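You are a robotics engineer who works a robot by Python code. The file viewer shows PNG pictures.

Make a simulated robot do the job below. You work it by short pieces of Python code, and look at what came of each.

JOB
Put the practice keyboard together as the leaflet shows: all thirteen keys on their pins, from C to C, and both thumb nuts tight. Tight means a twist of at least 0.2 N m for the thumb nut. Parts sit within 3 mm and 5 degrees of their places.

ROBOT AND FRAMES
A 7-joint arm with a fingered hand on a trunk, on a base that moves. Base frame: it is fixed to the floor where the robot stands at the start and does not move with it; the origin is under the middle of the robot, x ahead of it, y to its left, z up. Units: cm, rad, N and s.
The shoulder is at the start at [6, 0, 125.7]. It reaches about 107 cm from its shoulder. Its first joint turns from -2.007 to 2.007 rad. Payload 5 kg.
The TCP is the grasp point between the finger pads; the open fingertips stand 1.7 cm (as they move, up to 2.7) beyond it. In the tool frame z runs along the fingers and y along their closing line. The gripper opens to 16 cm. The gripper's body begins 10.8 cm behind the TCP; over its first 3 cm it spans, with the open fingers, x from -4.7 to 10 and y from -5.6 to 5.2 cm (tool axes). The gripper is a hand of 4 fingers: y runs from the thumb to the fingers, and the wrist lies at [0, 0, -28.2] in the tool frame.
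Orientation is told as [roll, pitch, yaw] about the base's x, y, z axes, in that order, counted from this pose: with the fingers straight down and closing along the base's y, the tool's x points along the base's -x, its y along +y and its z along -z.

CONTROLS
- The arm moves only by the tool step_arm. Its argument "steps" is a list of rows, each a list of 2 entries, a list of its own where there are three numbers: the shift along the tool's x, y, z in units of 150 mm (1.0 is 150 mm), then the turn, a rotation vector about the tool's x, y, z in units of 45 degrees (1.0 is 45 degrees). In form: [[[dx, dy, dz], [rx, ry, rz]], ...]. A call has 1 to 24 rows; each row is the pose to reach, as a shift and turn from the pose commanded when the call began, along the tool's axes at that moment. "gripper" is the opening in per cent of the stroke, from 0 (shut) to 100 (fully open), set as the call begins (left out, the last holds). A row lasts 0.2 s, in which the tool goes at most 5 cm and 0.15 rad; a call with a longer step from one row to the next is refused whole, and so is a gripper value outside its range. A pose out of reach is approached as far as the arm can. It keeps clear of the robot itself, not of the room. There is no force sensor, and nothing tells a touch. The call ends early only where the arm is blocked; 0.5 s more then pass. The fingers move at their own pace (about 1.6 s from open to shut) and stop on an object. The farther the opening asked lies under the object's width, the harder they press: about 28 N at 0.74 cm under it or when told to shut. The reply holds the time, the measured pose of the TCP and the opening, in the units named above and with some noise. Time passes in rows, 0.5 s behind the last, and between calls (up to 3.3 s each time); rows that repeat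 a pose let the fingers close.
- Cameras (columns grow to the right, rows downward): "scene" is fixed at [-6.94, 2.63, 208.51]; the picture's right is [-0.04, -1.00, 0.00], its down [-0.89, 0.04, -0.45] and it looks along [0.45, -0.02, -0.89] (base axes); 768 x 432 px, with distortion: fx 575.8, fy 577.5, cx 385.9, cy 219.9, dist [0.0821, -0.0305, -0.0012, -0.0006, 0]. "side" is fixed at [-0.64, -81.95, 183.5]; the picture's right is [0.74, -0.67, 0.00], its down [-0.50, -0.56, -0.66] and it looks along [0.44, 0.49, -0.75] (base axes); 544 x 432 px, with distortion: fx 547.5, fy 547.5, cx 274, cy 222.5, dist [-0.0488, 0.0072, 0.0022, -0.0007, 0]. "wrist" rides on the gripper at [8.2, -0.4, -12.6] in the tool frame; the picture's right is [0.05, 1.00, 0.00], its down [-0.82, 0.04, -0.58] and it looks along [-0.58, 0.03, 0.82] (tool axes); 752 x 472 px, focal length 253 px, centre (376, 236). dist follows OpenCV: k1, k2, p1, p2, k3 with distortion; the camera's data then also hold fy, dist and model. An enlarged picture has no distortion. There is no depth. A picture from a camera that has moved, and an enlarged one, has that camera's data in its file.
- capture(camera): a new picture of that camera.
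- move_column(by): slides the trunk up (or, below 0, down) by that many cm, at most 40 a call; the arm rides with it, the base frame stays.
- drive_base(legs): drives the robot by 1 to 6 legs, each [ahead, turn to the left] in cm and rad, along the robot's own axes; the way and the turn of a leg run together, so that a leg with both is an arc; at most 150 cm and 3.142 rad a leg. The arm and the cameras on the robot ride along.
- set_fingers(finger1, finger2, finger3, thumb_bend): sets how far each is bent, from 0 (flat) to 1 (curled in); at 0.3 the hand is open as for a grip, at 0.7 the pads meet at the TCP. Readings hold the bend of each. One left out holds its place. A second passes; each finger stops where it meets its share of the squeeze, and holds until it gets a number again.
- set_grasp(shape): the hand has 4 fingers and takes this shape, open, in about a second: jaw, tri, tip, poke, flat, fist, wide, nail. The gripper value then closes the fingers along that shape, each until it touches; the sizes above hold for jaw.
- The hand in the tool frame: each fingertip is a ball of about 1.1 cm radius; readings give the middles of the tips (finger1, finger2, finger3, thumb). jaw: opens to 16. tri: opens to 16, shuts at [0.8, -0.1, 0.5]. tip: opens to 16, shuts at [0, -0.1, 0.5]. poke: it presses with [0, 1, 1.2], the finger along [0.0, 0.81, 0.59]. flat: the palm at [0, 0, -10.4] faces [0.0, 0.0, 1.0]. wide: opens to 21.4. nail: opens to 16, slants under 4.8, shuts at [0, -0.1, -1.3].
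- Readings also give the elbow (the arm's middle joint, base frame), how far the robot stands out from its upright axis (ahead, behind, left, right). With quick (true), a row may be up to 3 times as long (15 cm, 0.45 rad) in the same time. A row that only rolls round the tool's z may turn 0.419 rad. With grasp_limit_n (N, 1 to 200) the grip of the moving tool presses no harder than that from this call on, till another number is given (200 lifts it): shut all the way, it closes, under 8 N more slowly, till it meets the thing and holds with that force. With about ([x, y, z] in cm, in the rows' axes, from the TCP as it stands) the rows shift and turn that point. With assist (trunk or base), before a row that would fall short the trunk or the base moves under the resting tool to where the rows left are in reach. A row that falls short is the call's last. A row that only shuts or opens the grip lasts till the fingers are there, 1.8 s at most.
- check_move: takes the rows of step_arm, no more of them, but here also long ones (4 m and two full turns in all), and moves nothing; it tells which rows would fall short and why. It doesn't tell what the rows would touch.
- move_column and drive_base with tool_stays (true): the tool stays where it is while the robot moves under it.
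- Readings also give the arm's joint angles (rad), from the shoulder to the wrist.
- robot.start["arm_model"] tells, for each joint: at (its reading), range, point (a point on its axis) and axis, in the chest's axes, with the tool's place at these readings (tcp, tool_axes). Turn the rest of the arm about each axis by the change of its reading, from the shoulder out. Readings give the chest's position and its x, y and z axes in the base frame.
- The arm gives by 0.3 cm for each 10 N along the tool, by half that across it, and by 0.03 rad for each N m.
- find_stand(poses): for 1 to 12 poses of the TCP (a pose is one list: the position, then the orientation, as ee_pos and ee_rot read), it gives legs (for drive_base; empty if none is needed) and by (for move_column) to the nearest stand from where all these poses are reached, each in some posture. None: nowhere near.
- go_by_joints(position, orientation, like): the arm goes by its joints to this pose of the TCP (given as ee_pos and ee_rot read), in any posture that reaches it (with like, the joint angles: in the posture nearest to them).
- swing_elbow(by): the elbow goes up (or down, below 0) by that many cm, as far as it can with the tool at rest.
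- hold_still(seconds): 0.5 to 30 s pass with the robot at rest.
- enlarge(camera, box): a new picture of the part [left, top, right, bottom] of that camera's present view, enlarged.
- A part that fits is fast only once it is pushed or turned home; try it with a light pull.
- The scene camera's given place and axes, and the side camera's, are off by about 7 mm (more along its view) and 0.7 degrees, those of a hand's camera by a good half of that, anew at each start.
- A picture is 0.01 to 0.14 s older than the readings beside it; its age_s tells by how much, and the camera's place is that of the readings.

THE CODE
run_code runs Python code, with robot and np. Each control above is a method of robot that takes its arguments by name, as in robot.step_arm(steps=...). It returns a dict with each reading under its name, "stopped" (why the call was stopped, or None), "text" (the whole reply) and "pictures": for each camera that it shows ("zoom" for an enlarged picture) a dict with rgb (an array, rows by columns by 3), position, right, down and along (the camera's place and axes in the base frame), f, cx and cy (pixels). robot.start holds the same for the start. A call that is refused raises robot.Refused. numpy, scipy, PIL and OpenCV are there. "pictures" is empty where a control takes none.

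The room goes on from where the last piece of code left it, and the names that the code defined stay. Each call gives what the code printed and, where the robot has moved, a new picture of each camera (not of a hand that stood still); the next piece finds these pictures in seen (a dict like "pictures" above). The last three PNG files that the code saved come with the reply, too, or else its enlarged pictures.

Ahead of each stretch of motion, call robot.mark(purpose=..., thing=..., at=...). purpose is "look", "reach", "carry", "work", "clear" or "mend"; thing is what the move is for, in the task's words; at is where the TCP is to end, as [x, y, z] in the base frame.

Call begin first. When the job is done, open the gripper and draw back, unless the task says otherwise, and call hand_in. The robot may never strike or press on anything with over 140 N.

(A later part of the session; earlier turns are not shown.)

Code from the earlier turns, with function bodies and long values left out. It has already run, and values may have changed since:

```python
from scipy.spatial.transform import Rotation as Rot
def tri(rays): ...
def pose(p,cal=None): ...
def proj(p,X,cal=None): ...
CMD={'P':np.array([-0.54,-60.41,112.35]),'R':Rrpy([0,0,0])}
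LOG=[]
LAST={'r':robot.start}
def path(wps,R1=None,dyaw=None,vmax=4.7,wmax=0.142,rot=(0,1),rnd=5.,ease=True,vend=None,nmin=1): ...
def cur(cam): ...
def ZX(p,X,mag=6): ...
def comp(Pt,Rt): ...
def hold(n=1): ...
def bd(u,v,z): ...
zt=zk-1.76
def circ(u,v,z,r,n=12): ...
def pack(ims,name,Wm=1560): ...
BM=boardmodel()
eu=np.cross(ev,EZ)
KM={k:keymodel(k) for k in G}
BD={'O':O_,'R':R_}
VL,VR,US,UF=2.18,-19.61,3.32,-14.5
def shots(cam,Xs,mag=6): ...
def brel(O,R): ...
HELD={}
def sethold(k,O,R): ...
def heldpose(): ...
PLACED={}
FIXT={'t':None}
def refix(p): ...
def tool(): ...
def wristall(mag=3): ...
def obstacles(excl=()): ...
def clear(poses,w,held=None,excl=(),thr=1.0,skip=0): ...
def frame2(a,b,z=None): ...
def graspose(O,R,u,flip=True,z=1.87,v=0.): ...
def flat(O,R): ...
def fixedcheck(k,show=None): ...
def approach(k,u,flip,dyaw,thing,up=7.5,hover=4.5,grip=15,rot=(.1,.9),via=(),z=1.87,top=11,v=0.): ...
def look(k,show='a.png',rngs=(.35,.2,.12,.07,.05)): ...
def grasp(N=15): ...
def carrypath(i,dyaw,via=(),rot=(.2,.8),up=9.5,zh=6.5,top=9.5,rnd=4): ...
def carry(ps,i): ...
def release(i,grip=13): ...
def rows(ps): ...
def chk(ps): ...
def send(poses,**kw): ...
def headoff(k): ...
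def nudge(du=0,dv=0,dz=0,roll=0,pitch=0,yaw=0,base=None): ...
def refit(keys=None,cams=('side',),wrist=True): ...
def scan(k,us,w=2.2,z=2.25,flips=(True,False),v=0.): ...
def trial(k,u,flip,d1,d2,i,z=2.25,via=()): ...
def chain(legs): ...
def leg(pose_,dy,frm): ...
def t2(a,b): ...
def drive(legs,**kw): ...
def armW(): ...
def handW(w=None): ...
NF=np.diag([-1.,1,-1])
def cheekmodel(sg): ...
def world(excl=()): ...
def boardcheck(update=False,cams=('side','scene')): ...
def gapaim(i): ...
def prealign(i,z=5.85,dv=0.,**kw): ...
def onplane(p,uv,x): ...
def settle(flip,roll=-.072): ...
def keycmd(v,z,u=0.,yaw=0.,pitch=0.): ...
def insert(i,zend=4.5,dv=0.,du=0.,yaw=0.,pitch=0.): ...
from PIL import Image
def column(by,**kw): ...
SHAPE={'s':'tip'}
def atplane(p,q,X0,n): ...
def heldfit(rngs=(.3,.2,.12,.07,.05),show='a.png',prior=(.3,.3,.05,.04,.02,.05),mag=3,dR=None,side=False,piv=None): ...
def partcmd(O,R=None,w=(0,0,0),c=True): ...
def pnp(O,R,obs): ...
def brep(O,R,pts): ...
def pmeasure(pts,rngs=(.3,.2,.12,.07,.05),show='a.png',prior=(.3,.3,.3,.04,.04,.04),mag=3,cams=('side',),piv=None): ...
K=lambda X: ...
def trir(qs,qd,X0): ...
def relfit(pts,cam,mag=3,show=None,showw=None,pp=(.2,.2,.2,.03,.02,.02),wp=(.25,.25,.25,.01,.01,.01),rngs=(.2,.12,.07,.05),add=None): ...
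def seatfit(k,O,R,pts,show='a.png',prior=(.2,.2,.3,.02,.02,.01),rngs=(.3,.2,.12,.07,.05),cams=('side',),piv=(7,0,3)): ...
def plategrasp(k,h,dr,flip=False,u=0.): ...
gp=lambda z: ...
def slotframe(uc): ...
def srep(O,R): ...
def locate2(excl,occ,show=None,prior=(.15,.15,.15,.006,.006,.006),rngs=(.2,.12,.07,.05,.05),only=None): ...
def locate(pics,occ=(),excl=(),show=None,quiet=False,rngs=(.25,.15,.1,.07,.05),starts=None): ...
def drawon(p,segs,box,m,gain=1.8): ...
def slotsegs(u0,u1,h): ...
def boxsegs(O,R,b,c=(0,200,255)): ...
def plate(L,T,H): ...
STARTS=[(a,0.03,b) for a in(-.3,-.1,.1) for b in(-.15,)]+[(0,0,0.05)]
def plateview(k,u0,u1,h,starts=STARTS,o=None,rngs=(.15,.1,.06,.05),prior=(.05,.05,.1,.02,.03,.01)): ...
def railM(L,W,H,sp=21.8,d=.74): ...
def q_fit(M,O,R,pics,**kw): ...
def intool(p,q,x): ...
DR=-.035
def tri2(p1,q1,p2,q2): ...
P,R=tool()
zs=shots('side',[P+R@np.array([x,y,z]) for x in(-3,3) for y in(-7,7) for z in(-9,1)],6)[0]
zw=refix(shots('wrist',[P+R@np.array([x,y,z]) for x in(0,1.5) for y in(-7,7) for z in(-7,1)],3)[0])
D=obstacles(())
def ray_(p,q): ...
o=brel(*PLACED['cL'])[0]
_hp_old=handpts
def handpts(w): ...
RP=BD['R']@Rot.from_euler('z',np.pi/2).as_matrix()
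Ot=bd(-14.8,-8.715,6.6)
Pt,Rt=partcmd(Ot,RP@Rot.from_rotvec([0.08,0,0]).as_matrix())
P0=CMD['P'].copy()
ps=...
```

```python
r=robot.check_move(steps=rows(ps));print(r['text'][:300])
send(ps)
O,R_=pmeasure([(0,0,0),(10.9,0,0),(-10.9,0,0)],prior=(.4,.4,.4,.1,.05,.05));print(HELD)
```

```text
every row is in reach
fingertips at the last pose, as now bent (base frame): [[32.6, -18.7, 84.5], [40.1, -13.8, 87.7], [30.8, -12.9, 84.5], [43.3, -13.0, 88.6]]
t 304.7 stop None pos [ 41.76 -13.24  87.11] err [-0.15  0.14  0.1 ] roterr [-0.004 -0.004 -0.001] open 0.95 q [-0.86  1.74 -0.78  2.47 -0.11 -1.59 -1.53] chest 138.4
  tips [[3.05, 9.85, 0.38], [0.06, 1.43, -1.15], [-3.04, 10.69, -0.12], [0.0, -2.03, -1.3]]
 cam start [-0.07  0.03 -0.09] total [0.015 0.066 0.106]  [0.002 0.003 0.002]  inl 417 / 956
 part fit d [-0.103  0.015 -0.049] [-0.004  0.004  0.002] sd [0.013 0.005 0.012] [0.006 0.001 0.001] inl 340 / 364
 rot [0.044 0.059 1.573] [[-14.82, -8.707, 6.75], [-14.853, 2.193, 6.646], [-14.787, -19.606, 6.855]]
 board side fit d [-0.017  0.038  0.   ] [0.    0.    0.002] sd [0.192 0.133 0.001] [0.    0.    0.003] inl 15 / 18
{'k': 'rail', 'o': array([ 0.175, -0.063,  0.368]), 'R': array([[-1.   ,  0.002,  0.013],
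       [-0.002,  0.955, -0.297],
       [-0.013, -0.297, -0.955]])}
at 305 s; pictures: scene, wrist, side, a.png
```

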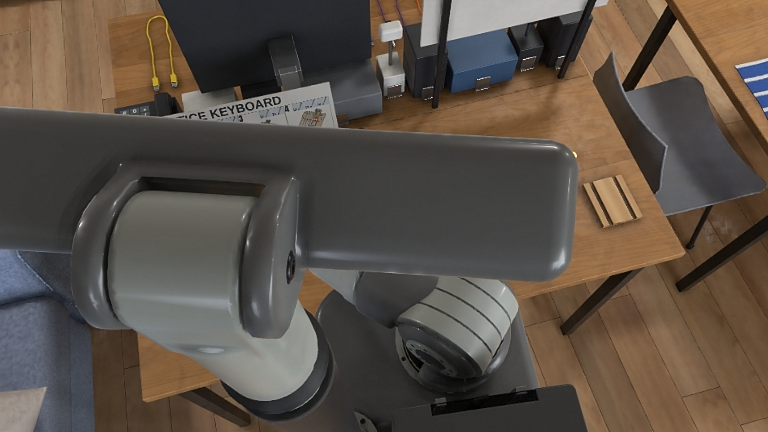

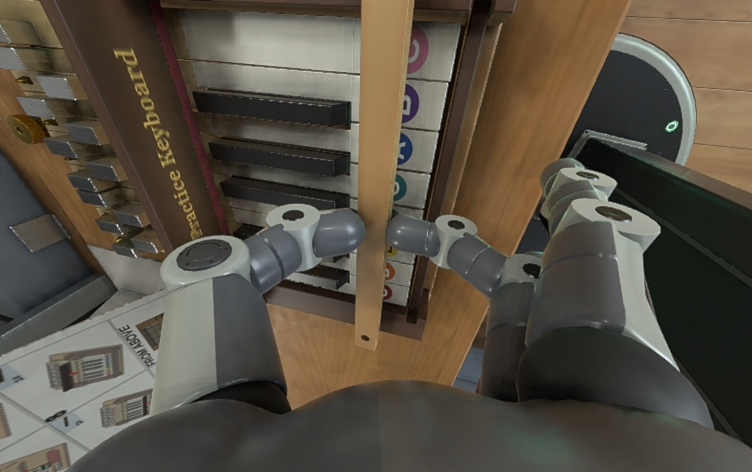

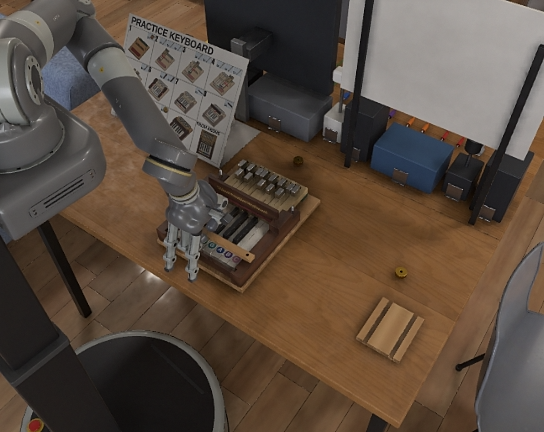

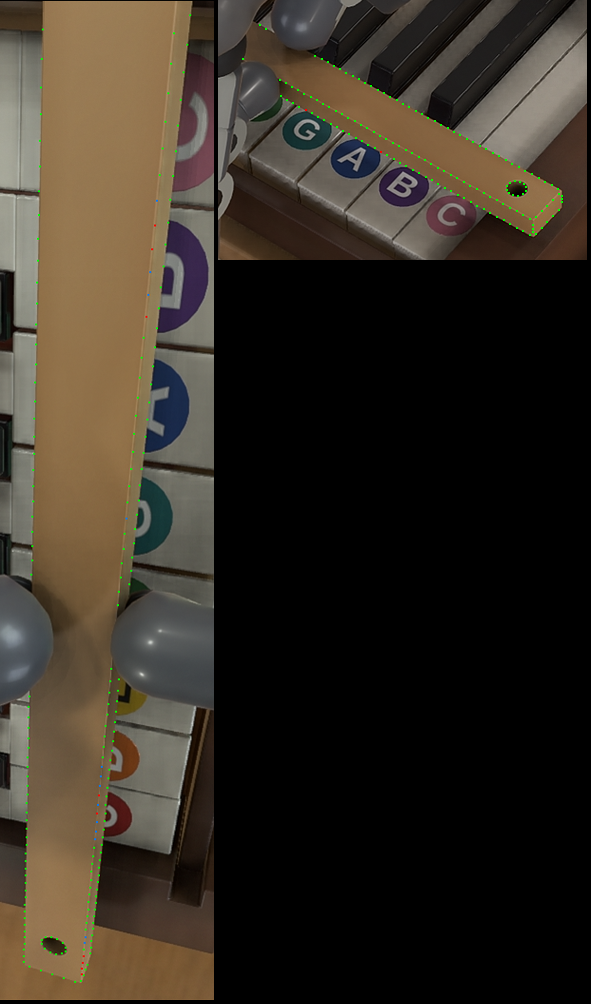

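```python
FIXT['t']=None;O,R_=heldpose();locate(wristall(),occ=[(KM['rail'],O,R_)],excl=['rail'],starts=STARTS);O,R_=heldpose();brep(O,R_,[(0,0,0),(10.9,0,0),(-10.9,0,0)])
Pt,Rt=partcmd(bd(-14.8,-8.715,5.6),RP@Rot.from_rotvec([0.05,0,0]).as_matrix());print(BD['R'].T@(Pt-CMD['P']))
ps=path([Pt],Rt,nmin=3);clear(ps,0.95,held='rail',thr=.6)
```

```text
start [-0.3   0.03 -0.15] total [-0.249  0.137 -0.256]  [-0.002 -0.002 -0.002]  inl 193 / 964
start [-0.1   0.03 -0.15] total [ 0.001  0.144 -0.27 ]  [-0.001  0.     0.001]  inl 284 / 970
start [ 0.1   0.03 -0.15] total [0.035 0.096 0.089]  [ 0.003  0.004 -0.001]  inl 371 / 945
start [0.   0.   0.05] total [0.008 0.044 0.132]  [0.002 0.004 0.005]  inl 471 / 954
 rot [0.044 0.059 1.57 ] [[-14.813, -8.685, 6.724], [-14.815, 2.214, 6.619], [-14.811, -19.585, 6.829]]
[ 0.008 -0.033 -1.125]
clearance {('cR', 'held'): (0.04, 3), ('cL', 'held'): (0.13, 3), ('k5', 'hand'): (0.6, 3)}
at 305 s; pictures: 4041_zoom.png, 4042_zoom.png, 4043_zoom.png
```

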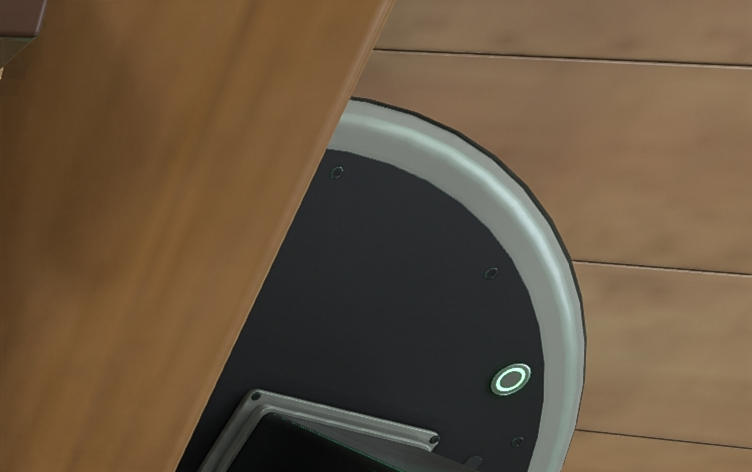

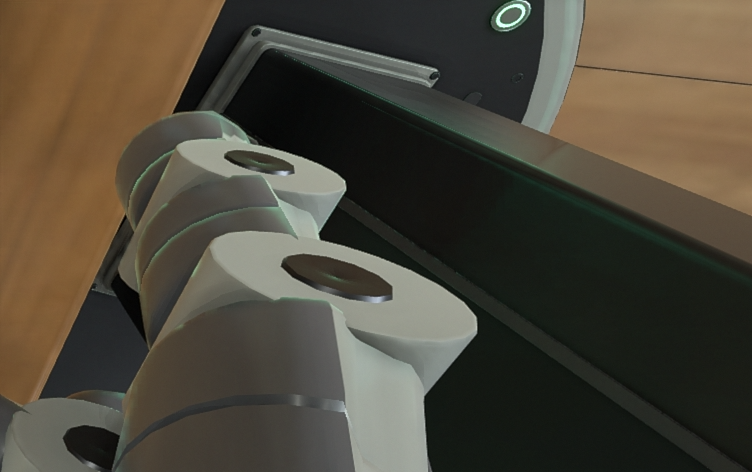

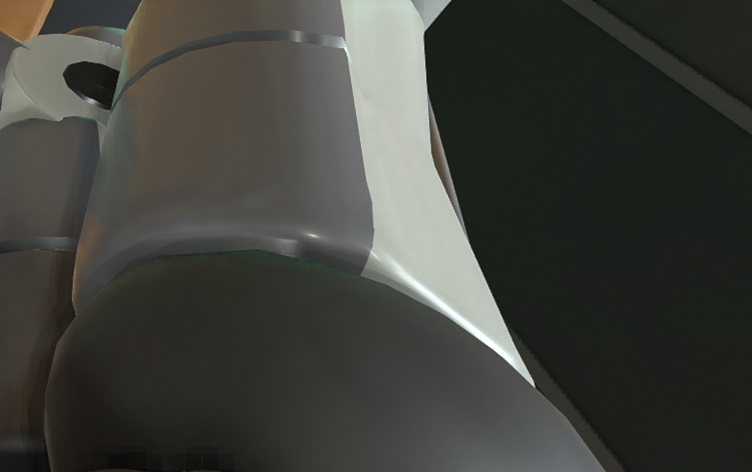

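```python
send(ps);O,R_=heldpose();brep(O,R_,[(0,0,0)])
robot.mark(purpose='clear',thing='rail bar',at=list(map(float,bd(-14.8,-6.2,9.6))))
send(hold(1),gripper=18)
PLACED['rail']=(bd(-14.8,-8.715,5.54),RP.copy());HELD.clear()
Rg=RP@NF@Rot.from_rotvec([DR,0,0]).as_matrix()
ps=path([CMD['P']+[0,0,1.8],bd(-14.8,-6.2,9.6)],Rg,rot=(.3,1),rnd=1.5);clear(ps,2.9,thr=.5,skip=0)
send(ps)
O,R_=seatfit('rail',*PLACED['rail'],[(0,0,0),(10.9,0,0),(-10.9,0,0)],piv=(0,0,0),prior=(.3,.3,.1,.01,.005,.03))
```

```text
t 305.8 stop None pos [ 41.68 -13.4   85.94] err [-0.24  0.01  0.06] roterr [ 0.    -0.001 -0.   ] open 1.02 q [-0.83  1.76 -0.75  2.45 -0.07 -1.61 -1.55] chest 138.41
  tips [[3.05, 9.85, 0.38], [0.06, 1.43, -1.15], [-3.04, 10.69, -0.12], [0.07, -2.06, -1.39]]
 rot [0.049 0.038 1.576] [[-14.911, -8.774, 5.692]]
t 307.5 stop None pos [ 41.77 -13.47  85.73] err [-0.15 -0.06 -0.16] roterr [ 0.    -0.002 -0.004] open 2.85 q [-0.83  1.76 -0.75  2.44 -0.07 -1.6  -1.55] chest 138.4
  tips [[2.97, 12.26, -1.32], [0.01, 2.43, -1.18], [-2.99, 12.05, -1.26], [0.01, -2.87, -1.34]]
clearance {('G', 'hand'): (0.23, 1), ('k5', 'hand'): (0.23, 1), ('rail', 'hand'): (0.35, 1)}
t 308.8 stop None pos [ 41.19 -10.98  89.42] err [-0.2   0.02 -0.09] roterr [-0.001  0.001 -0.004] open 2.87 q [-0.97  1.67 -0.94  2.4  -0.63 -1.47 -1.24] chest 138.4
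  tips [[3.0, 12.22, -1.23], [0.01, 2.43, -1.18], [-3.0, 12.16, -1.17], [0.01, -2.87, -1.34]]
 cam start [0.01 0.04 0.13] total [ 0.01   0.085 -0.002]  [0.003 0.001 0.002]  inl 514 / 785
fit d [-0.02   0.067  0.076] [-0.01   0.     0.003] sd [0.01  0.003 0.009] [0.004 0.001 0.   ] inl 358 / 415
 rot [-0.008 -0.008  1.573] [[-14.867, -8.735, 5.616], [-14.894, 2.165, 5.615], [-14.84, -19.635, 5.617]]
at 309 s; pictures: scene, wrist, side, a.png
```

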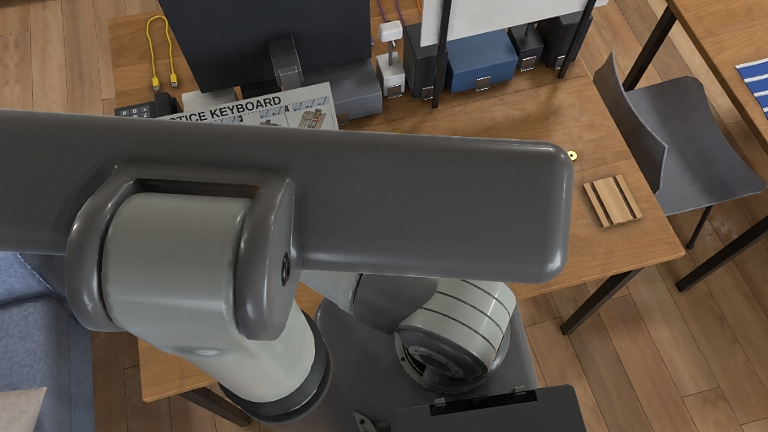

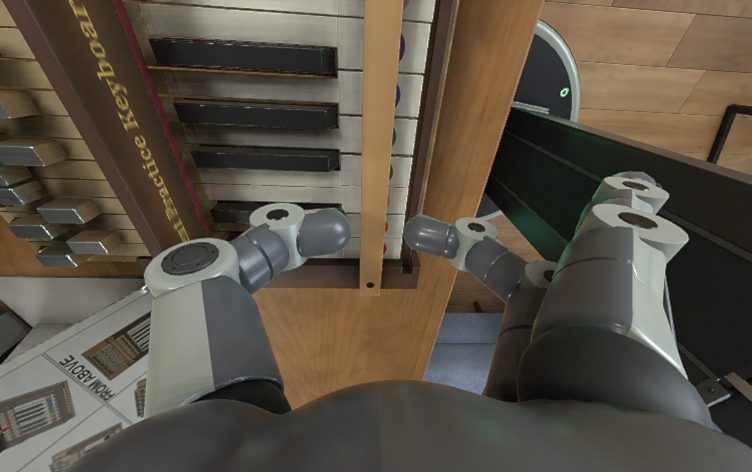

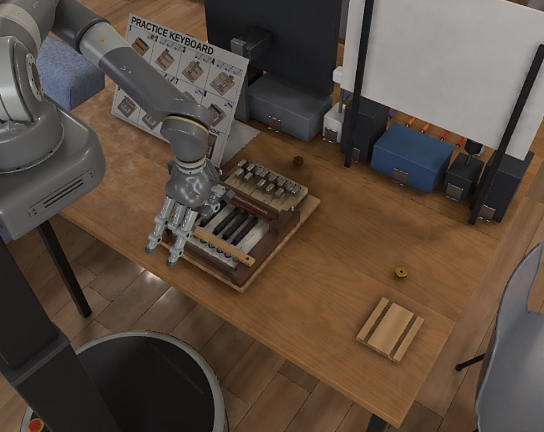

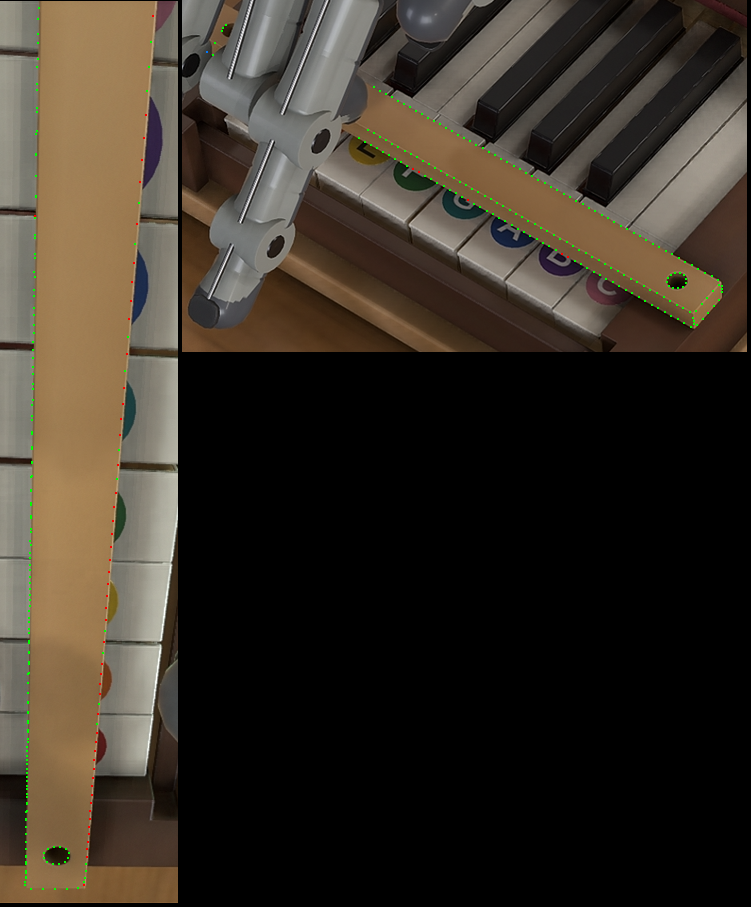

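```python
O,R_=PLACED['rail'];PLACED['rail']=(O-[0,0,O[2]-zt-5.55],BD['R']@Rot.from_euler('z',1.573).as_matrix())
SHAPE['s']='jaw'
for w in(16,12,8,4): clear(hold(1),w,thr=2.5)
# jaw at the studs
for lean in(0,.05,.1,.15,.2):
  for zb in(6.3,):
    Rt=RP@NF@Rot.from_rotvec([-lean,0,0]).as_matrix();Pt=bd(3.32,-6.17,zb+.46)-Rt[:,2]*.9+Rt[:,1]*.1
    sv=dict(CMD);CMD.update(P=Pt,R=Rt);print(lean,(BD['R'].T@Rt[:,2]).round(2),end='');clear(hold(1),1.6,thr=1.,excl=('rail',));CMD.update(sv)
SHAPE['s']='nail'
```

```text
clearance {('k5', 'hand'): (1.72, 1), ('name', 'hand'): (0.8, 1)}
clearance {('k5', 'hand'): (1.78, 1), ('name', 'hand'): (2.31, 1)}
clearance {('k5', 'hand'): (1.84, 1)}
clearance {('rail', 'hand'): (2.07, 1), ('k5', 'hand'): (1.91, 1)}
0 [-0. -0. -1.]clearance {('pins', 'hand'): (0.81, 1), ('name', 'hand'): (-0.51, 1), ('E', 'hand'): (0.87, 1), ('k5', 'hand'): (0.33, 1)}
0.05 [-0.05  0.   -1.  ]clearance {('pins', 'hand'): (0.88, 1), ('name', 'hand'): (-0.36, 1), ('k5', 'hand'): (0.29, 1)}
0.1 [-0.1  0.  -1. ]clearance {('pins', 'hand'): (0.95, 1), ('name', 'hand'): (-0.19, 1), ('k5', 'hand'): (0.27, 1)}
0.15 [-0.15  0.   -0.99]clearance {('name', 'hand'): (0.02, 1), ('k5', 'hand'): (0.24, 1)}
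0.2 [-0.2   0.   -0.98]clearance {('name', 'hand'): (0.25, 1), ('k5', 'hand'): (0.23, 1)}
at 309 s; pictures: none, as the robot has not moved
```

```python
O,R_=PLACED['rail'];Rg=R_@NF@Rot.from_rotvec([-0.11,0,0]).as_matrix()
Pg=bd(-14.875,-6.2,6.97);Pg=Pg+eu*(0.85*0.11-0.1)
robot.mark(purpose='reach',thing='rail bar',at=list(map(float,Pg)))
Pt,Rt=comp(Pg+[0,0,1.5],Rg)
r=robot.set_grasp(shape='jaw');SHAPE['s']='jaw';LAST['r']=r;print(r['opening'],r['fingertips'])
send(hold(1),gripper=19)
ps=path([Pt],Rt,nmin=2);clear(ps,3.0,thr=.6);send(ps)
FIXT['t']=None;locate(wristall(),starts=STARTS);P,R=tool();print(brel(P,R)[0],BD['R'].T@(Pg-P),Rot.from_matrix(BD['R'].T@Rg@R.T@BD['R']).as_rotvec())
```

```text
15.93 [[2.95, 9.01, 0.81], [-0.02, 8.92, 0.73], [-2.92, 9.17, 0.55], [-0.06, -8.87, 0.43]]
t 312.6 stop None pos [ 41.22 -11.    89.41] err [-0.18  0.01 -0.1 ] roterr [-0.001 -0.001 -0.004] open 3.16 q [-0.97  1.68 -0.94  2.4  -0.62 -1.48 -1.24] chest 138.4
  tips [[3.02, 2.39, 0.58], [0.02, 2.41, 0.59], [-2.99, 2.44, 0.64], [-0.07, -2.81, 0.32]]
clearance {}
t 313.4 stop None pos [ 41.38 -11.09  88.46] err [-0.13 -0.13 -0.01] roterr [-0.005 -0.001 -0.005] open 3.2 q [-0.97  1.69 -0.96  2.33 -0.73 -1.46 -1.17] chest 138.4
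  tips [[3.0, 2.6, 0.6], [-0.06, 2.51, 0.66], [-2.99, 2.43, 0.56], [0.03, -2.82, 0.47]]
start [-0.3   0.03 -0.15] total [-0.087  0.031 -0.002]  [-0.002  0.004  0.001]  inl 405 / 713
start [-0.1   0.03 -0.15] total [-0.024  0.043 -0.052]  [0.002 0.004 0.001]  inl 461 / 717
start [ 0.1   0.03 -0.15] total [-0.023  0.042 -0.049]  [0.002 0.004 0.001]  inl 438 / 716
start [0.   0.   0.05] total [-0.013  0.023 -0.   ]  [-0.     0.005  0.002]  inl 430 / 708
[-14.814  -6.321   8.603] [-0.067  0.121 -1.633] [ 0.003  0.004 -0.   ]
at 313 s; pictures: scene, wrist, side, 4088_zoom.png, 4089_zoom.png, 4090_zoom.png
```

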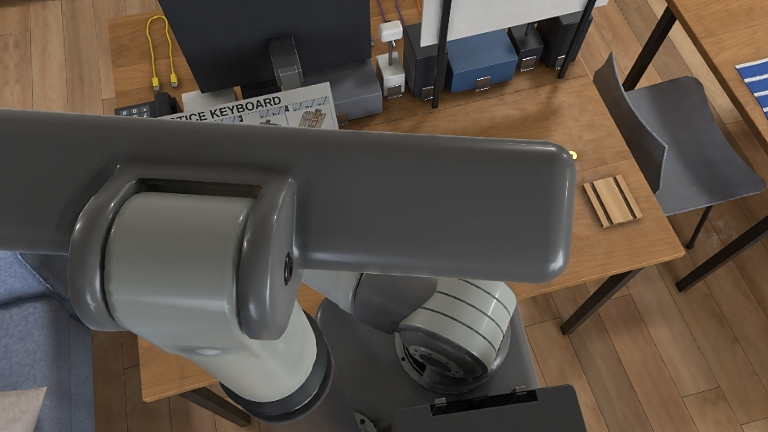

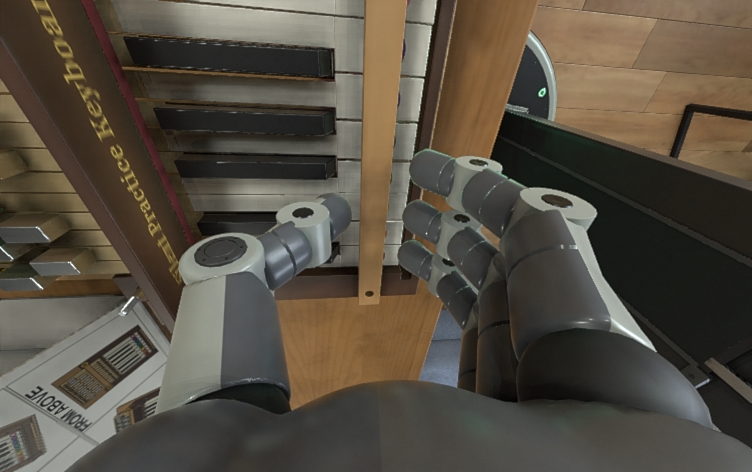

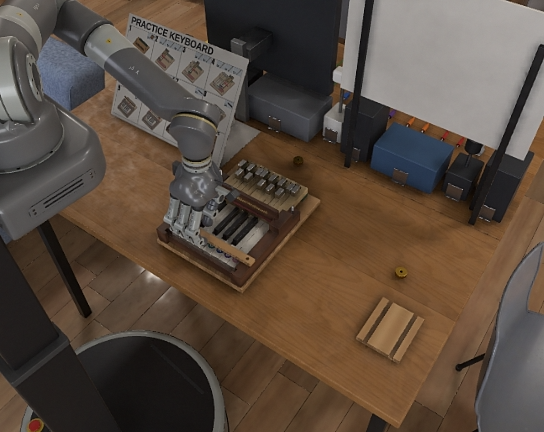

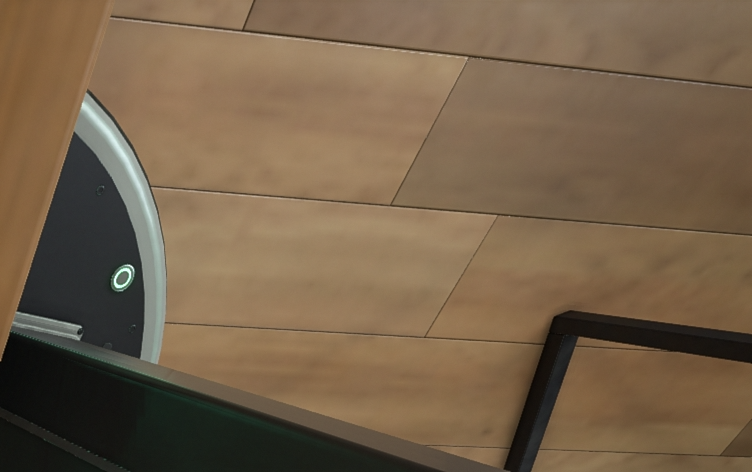

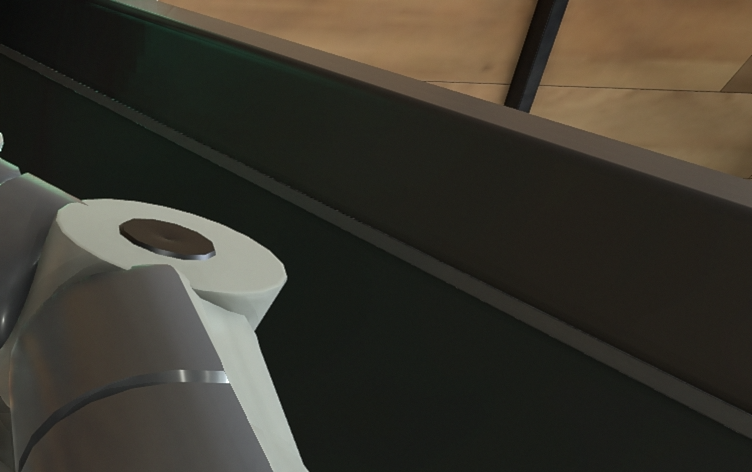

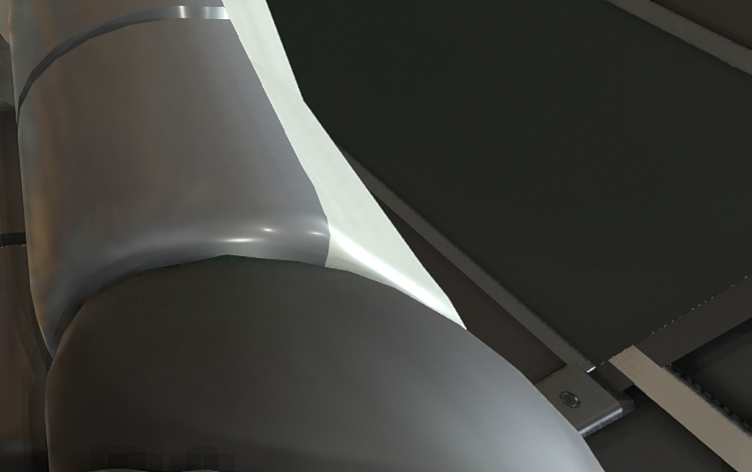

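```python
Pt,Rt=comp(Pg,Rg);send(path([Pt],Rt,nmin=2))
FIXT['t']=None;locate(wristall(),starts=STARTS);P,R=tool();d=BD['R'].T@(Pg-P);print(brel(P,R)[0],d)
if abs(d[2])<0.13 and abs(d[0])<.3:
    send(hold(1),gripper=0,grasp_limit_n=10)
    FIXT['t']=None;locate(wristall(),starts=STARTS);O,R_=PLACED.pop('rail');sethold('rail',O,R_)
    O,R_=heldfit(side=True,prior=(.2,.2,.2,.05,.01,.02));brep(O,R_,[(0,0,0),(10.9,0,0),(-10.9,0,0)])
Image.fromarray(cur('wrist')['rgb']).save('b.png')
```

```text
t 314.2 stop None pos [ 41.3  -10.81  86.73] err [-0.11  0.05 -0.11] roterr [-0.006  0.003 -0.004] open 3.18 q [-0.96  1.71 -0.92  2.3  -0.72 -1.43 -1.17] chest 138.4
  tips [[3.0, 2.6, 0.6], [-0.06, 2.51, 0.66], [-2.99, 2.43, 0.56], [0.03, -2.82, 0.47]]
start [-0.3   0.03 -0.15] total [-0.101  0.016  0.031]  [-0.002  0.001  0.001]  inl 287 / 590
start [-0.1   0.03 -0.15] total [-0.022  0.015  0.01 ]  [-0.001  0.004  0.002]  inl 343 / 592
start [ 0.1   0.03 -0.15] total [-0.022  0.018  0.002]  [0.001 0.003 0.002]  inl 335 / 594
start [0.   0.   0.05] total [-0.018  0.014  0.025]  [0.002 0.004 0.002]  inl 343 / 593
[-14.823  -6.003   6.805] [-0.058 -0.197  0.165]
at 314 s; pictures: scene, wrist, side, b.png
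```

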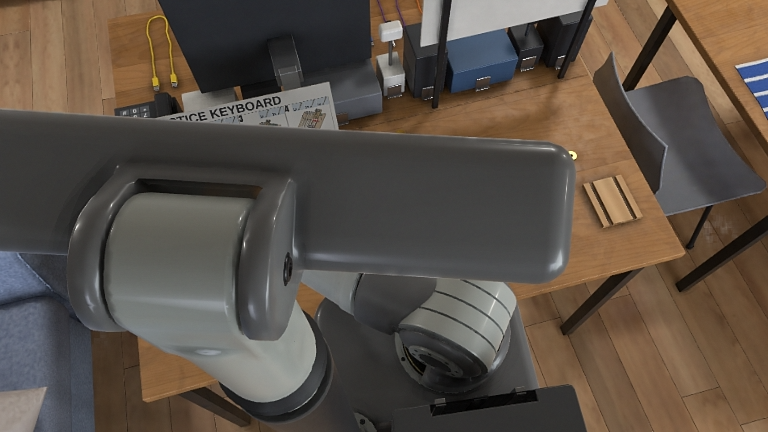

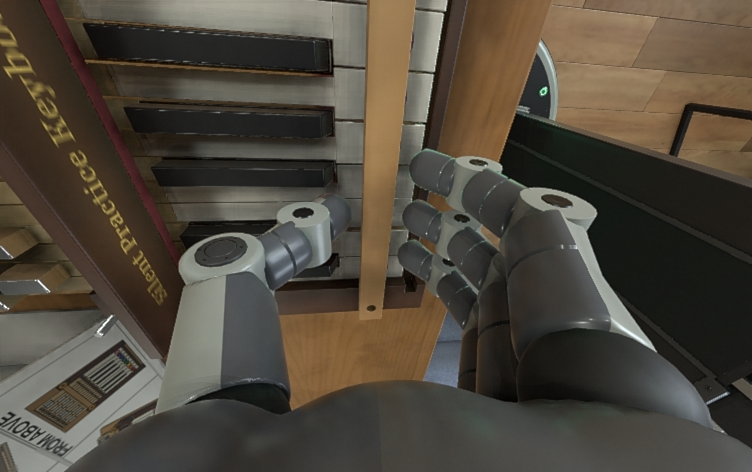

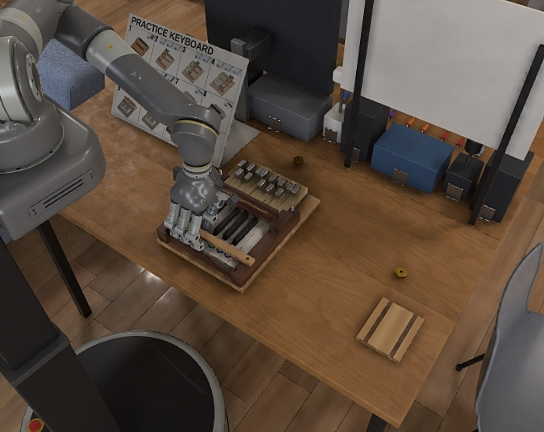

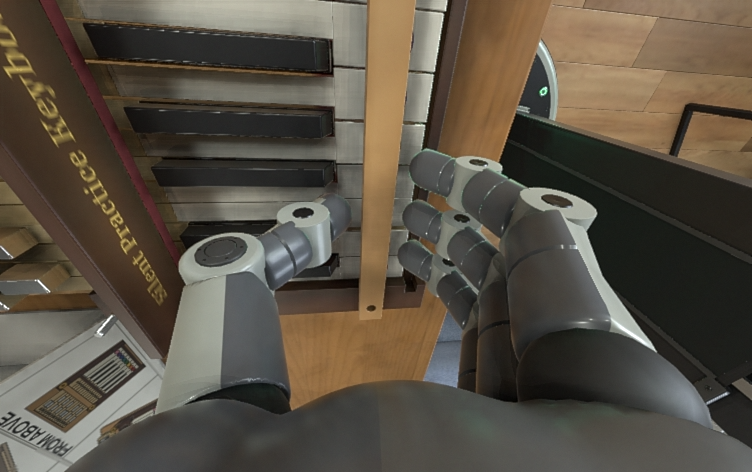

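```python
send(hold(1),gripper=0,grasp_limit_n=10)
FIXT['t']=None;locate(wristall(),starts=STARTS);O,R_=PLACED.pop('rail');sethold('rail',O,R_)
O,R_=heldfit(side=True,prior=(.2,.2,.2,.05,.01,.02));brep(O,R_,[(0,0,0),(10.9,0,0),(-10.9,0,0)])
```

```text
t 315.9 stop None pos [ 41.3  -10.81  86.76] err [-0.12  0.05 -0.07] roterr [-0.006  0.003 -0.004] open 1.61 q [-0.96  1.71 -0.92  2.3  -0.72 -1.43 -1.17] chest 138.4
  tips [[2.93, 1.65, 0.54], [-0.02, 1.72, 0.71], [-2.91, 1.69, 0.59], [0.08, -1.97, 0.29]]
start [-0.3   0.03 -0.15] total [-0.173  0.047 -0.069]  [-0.004 -0.004  0.003]  inl 207 / 574
start [-0.1   0.03 -0.15] total [-0.061  0.045  0.037]  [0.001 0.    0.001]  inl 321 / 572
start [ 0.1   0.03 -0.15] total [-0.041  0.035  0.051]  [0.001 0.002 0.002]  inl 316 / 572
start [0.   0.   0.05] total [-0.059  0.043  0.046]  [0.001 0.001 0.001]  inl 332 / 573
fit d [0.042 0.005 0.087] [-0.03  -0.005 -0.001] sd [0.011 0.004 0.009] [0.005 0.001 0.   ] inl 337 / 350
 in tool [ 2.654 -0.088  1.179] [-0.147  0.004 -0.001] [-0.147 -0.004 -0.001]
 rot [-0.019 -0.027  1.572] [[-14.835, -8.686, 5.622], [-14.855, 2.214, 5.676], [-14.816, -19.586, 5.568]]
at 316 s; pictures: scene, wrist, side, a.png
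```

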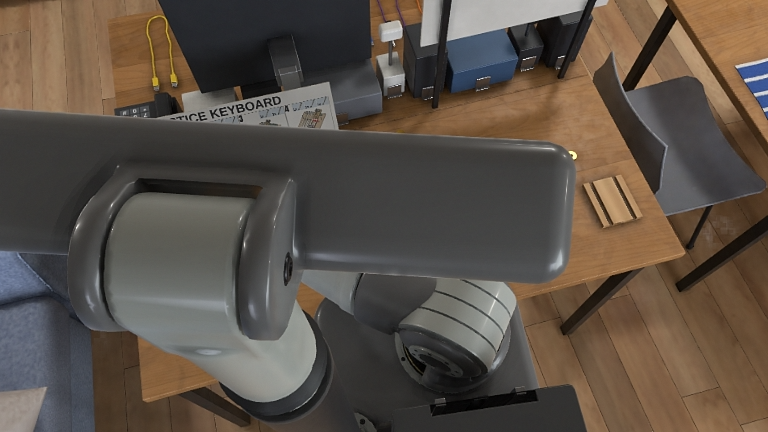

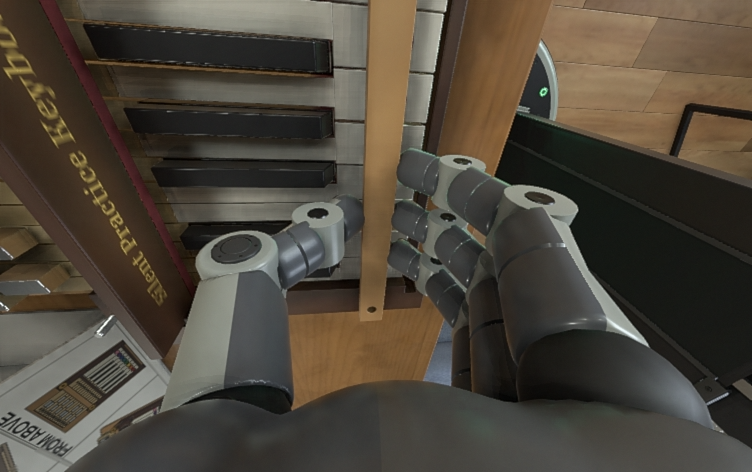

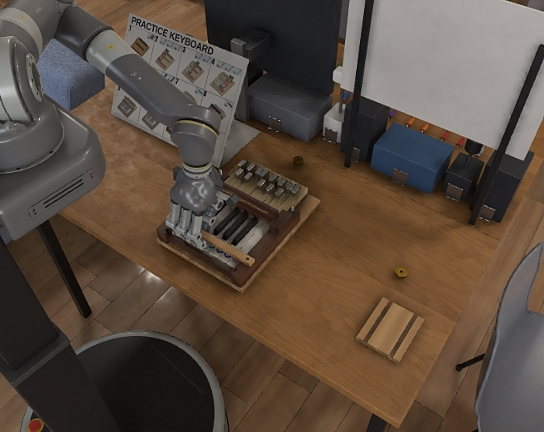

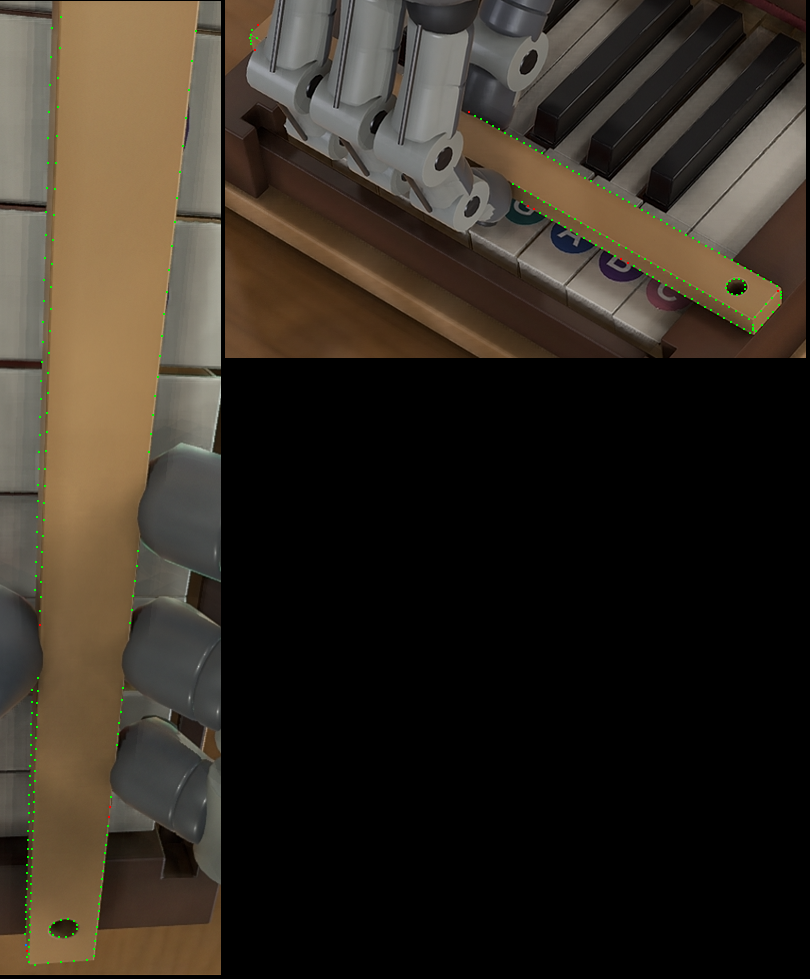

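```python
def railpose(z,roll=-0.04,du=0,dv=0): return bd(US+du,(VL+VR)/2+dv,z),RP@Rot.from_rotvec([roll,0,0]).as_matrix()
Pt,Rt=partcmd(*railpose(8.2));print((BD['R'].T@Rt[:,2]).round(3),brel(Pt,Rt)[0])
P0=CMD['P'].copy();zc=zt+13.3
ps=path([np.r_[P0[:2],zc],np.r_[Pt[:2],zc]+eu*0.6,Pt],Rt,rnd=3.5,vmax=3.5)
print(len(ps));clear(ps,1.45,held='rail',thr=1.5,skip=1);print(chk(ps))
for zb in(6.5,6.2,5.9,5.6):
    sv=dict(CMD);CMD['P'],CMD['R']=partcmd(*railpose(zb),c=False);print(zb,end='');clear(hold(1),1.45,thr=1.);CMD.update(sv)
```

```text
[-0.104  0.001 -0.995] [ 3.401 -6.085  9.492]
9
clearance {('name', 'hand'): (0.52, 9), ('studs', 'held'): (0.63, 9), ('k1', 'hand'): (1.37, 9)}
every row is in reach
6.5clearance {('name', 'hand'): (-0.06, 1), ('k1', 'hand'): (0.18, 1)}
6.2clearance {('k5', 'hand'): (0.76, 1), ('name', 'hand'): (-0.06, 1), ('E', 'hand'): (0.78, 1), ('D', 'hand'): (0.78, 1), ('pins', 'hand'): (0.94, 1), ('k1', 'hand'): (0.13, 1)}
5.9clearance {('k5', 'hand'): (0.46, 1), ('pins', 'hand'): (0.7, 1), ('name', 'hand'): (-0.15, 1), ('E', 'hand'): (0.04, 1), ('D', 'hand'): (0.48, 1), ('k1', 'hand'): (0.16, 1)}
5.6clearance {('k5', 'hand'): (0.16, 1), ('pins', 'hand'): (0.48, 1), ('name', 'hand'): (-0.26, 1), ('E', 'hand'): (-0.26, 1), ('D', 'hand'): (0.18, 1), ('k1', 'hand'): (0.12, 1)}
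at 316 s; pictures: scene, wrist, side
```

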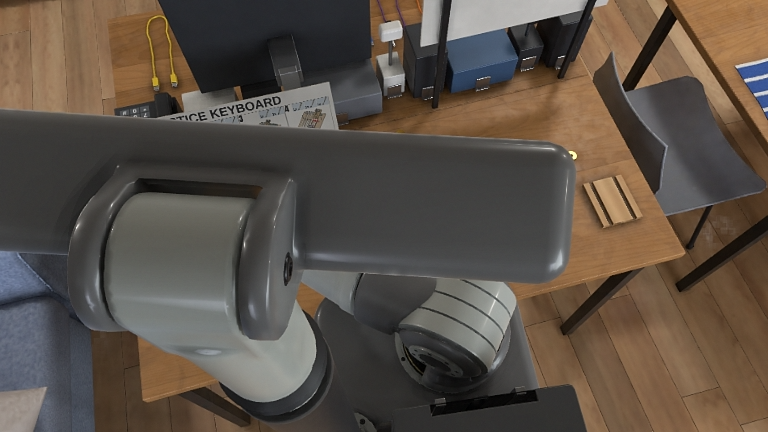

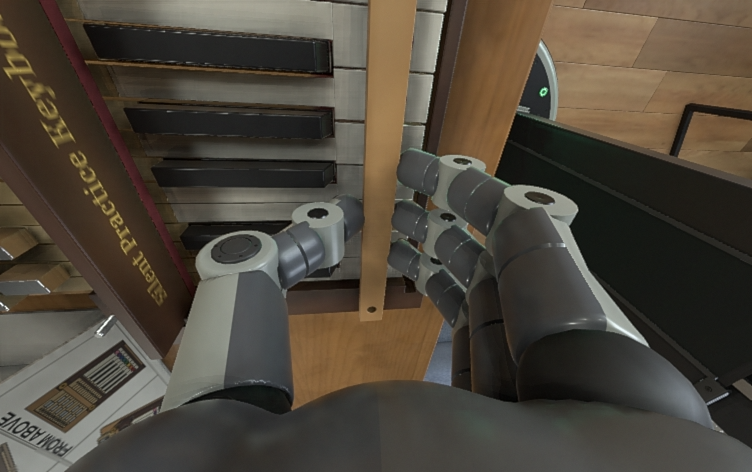

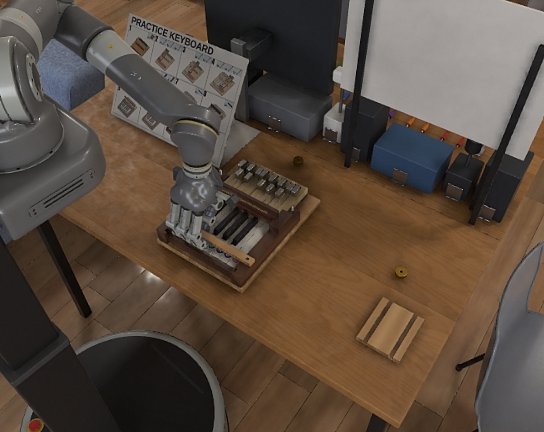

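```python
Pt,Rt=partcmd(*railpose(8.2,.035));print((BD['R'].T@Rt[:,2]).round(3))
ps=path([np.r_[P0[:2],zc],np.r_[Pt[:2],zc]+eu*0.6,Pt],Rt,rnd=3.5,vmax=3.2)
clear(ps,1.45,held='rail',thr=1.5,skip=1)
robot.mark(purpose='carry',thing='rail bar',at=list(map(float,partcmd(*railpose(6.0,.035),c=False)[0])))
send(ps)
HP=[(10.9,0,0),(-10.9,0,0)]
FIXT['t']=None;O,R_=heldpose();locate(wristall(),occ=[(KM['rail'],O,R_)],excl=['rail'],starts=STARTS)
O,R_=heldfit(side=True,prior=(.2,.2,.2,.05,.01,.02));brep(O,R_,HP);print(US,VL,VR)
```

```text
[-0.178  0.001 -0.984]
clearance {('name', 'hand'): (0.84, 10), ('studs', 'held'): (0.65, 10), ('k1', 'hand'): (1.24, 10)}
t 318.4 stop None pos [59.11 -6.79 89.37] err [-0.08 -0.03 -0.03] roterr [ 0.002 -0.002 -0.005] open 1.6 q [-0.81  1.67 -1.14  1.8  -1.1  -1.48 -0.69] chest 138.23
  tips [[2.93, 1.65, 0.54], [-0.02, 1.72, 0.71], [-2.91, 1.69, 0.59], [0.01, -2.01, 0.39]]
start [-0.3   0.03 -0.15] total [-0.189  0.097 -0.016]  [-0.001 -0.005  0.003]  inl 497 / 1099
start [-0.1   0.03 -0.15] total [0.014 0.089 0.015]  [-0.001  0.     0.004]  inl 593 / 1099
start [ 0.1   0.03 -0.15] total [0.018 0.09  0.012]  [-0.001  0.001  0.004]  inl 602 / 1099
start [0.   0.   0.05] total [0.013 0.086 0.018]  [-0.     0.     0.004]  inl 597 / 1100
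fit d [-0.014 -0.043  0.013] [0.026 0.    0.008] sd [0.011 0.004 0.007] [0.006 0.001 0.   ] inl 321 / 369
 in tool [ 2.67  -0.12   1.158] [-0.121  0.003  0.007] [-0.121 -0.003  0.007]
 rot [0.049 0.036 1.576] [[3.245, 2.045, 8.362], [3.355, -19.754, 8.181]]
3.32 2.18 -19.61
at 318 s; pictures: scene, wrist, side, a.png
```

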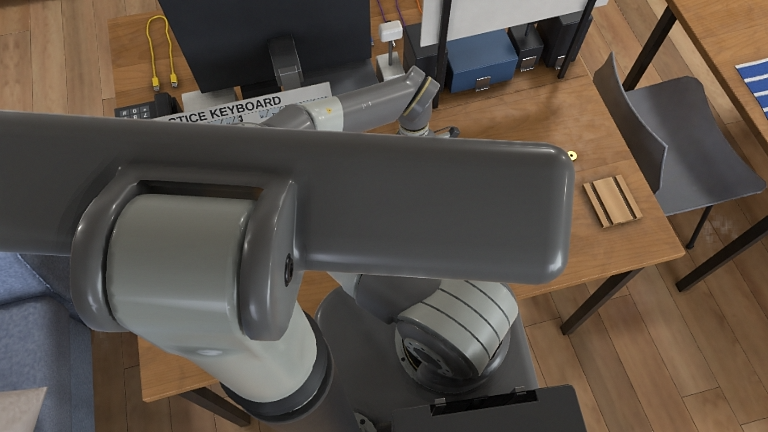

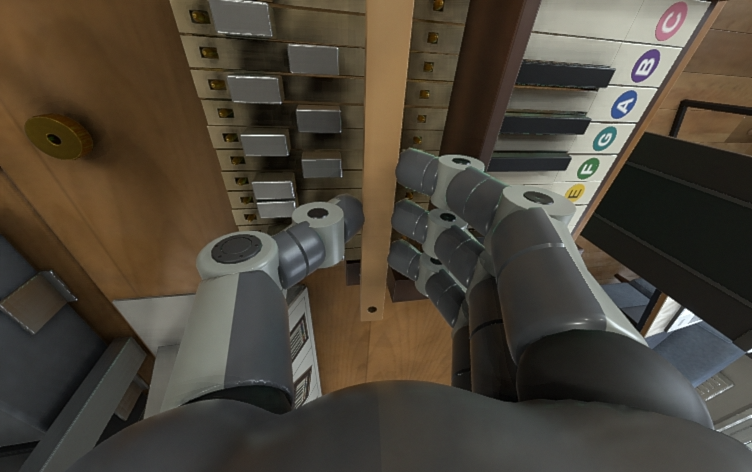

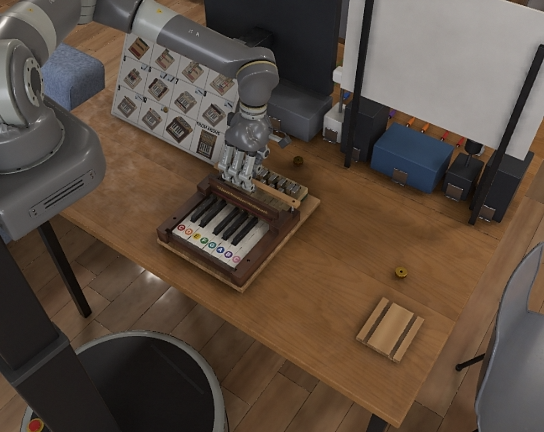

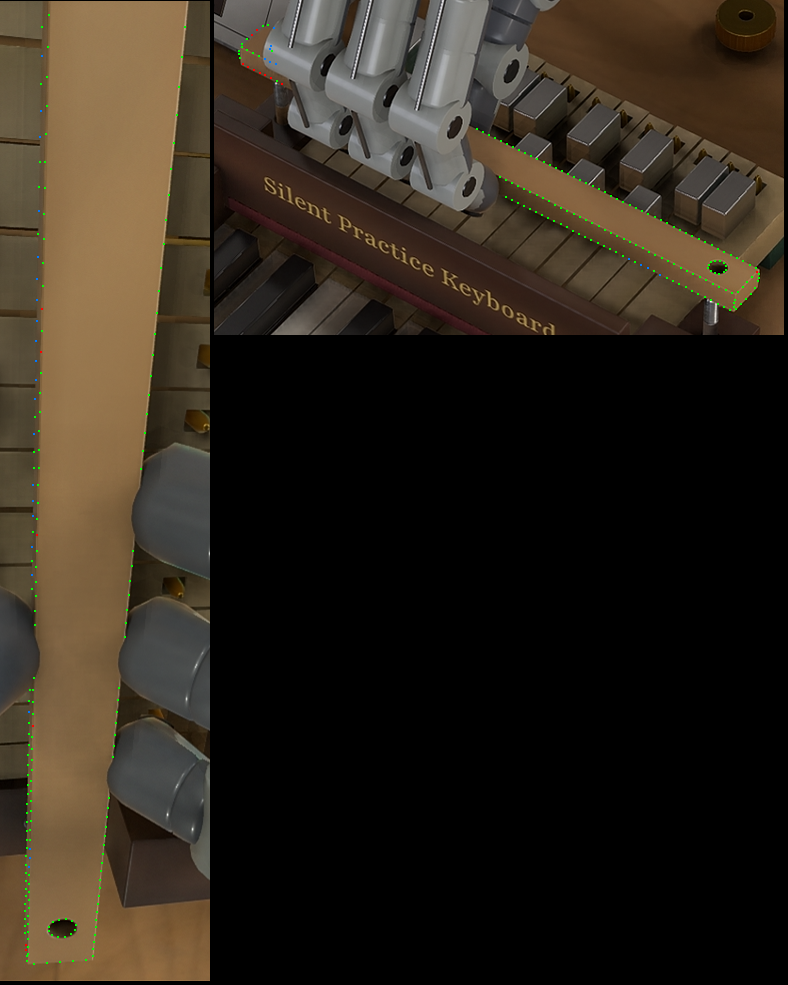

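```python
def bsegs(L,c): return [(bd(*a),bd(*b),c) for a,b in L]
def studsegs(v,c=(255,0,255)):
    return bsegs(circ(US,v,7.55,.25)+circ(US,v,6.05,.3)+[((US,v,5.02),(US,v,7.55))],c)
def railsegs(O,R):
    S=boxsegs(O,R,KM['rail']['B'][0],(0,200,255))
    for x in(10.9,-10.9):
        S+=[(O+R@np.array(a),O+R@np.array(b),(0,255,0)) for a,b in circ(x,0,.92,.37)]
    return S
def ends(O,R,m=5,name='a.png',raw=True,h=55):
    ims=[]
    for cam,v in(('side',VL),('side',VR),('wrist',VL)):
        X=bd(US,v,7.2);p=ZX(cur(cam),X,6);p=refix(p) if cam=='wrist' else p
        c=proj(p,X[None])[0];hh=h if cam=='side' else int(h*1.7);mm=m if cam=='side' else int(round(m/1.7));box=[c[0]-hh,c[1]-hh,c[0]+hh,c[1]+hh]
        k='cL' if v>0 else 'cR'
        S=studsegs(v)+railsegs(O,R)+sum([boxsegs(*PLACED[k],b,(255,255,0)) for b in KM[k]['B'][1:]],[])
        ims.append((drawon(p,S,box,mm),drawon(p,[],box,mm)))
    pack([i[0] for i in ims],name,1800);pack([i[1] for i in ims],'b.png',1800)
O,R_=heldpose();ends(O,R_)
```

```text
at 318 s; pictures: a.png, b.png
```

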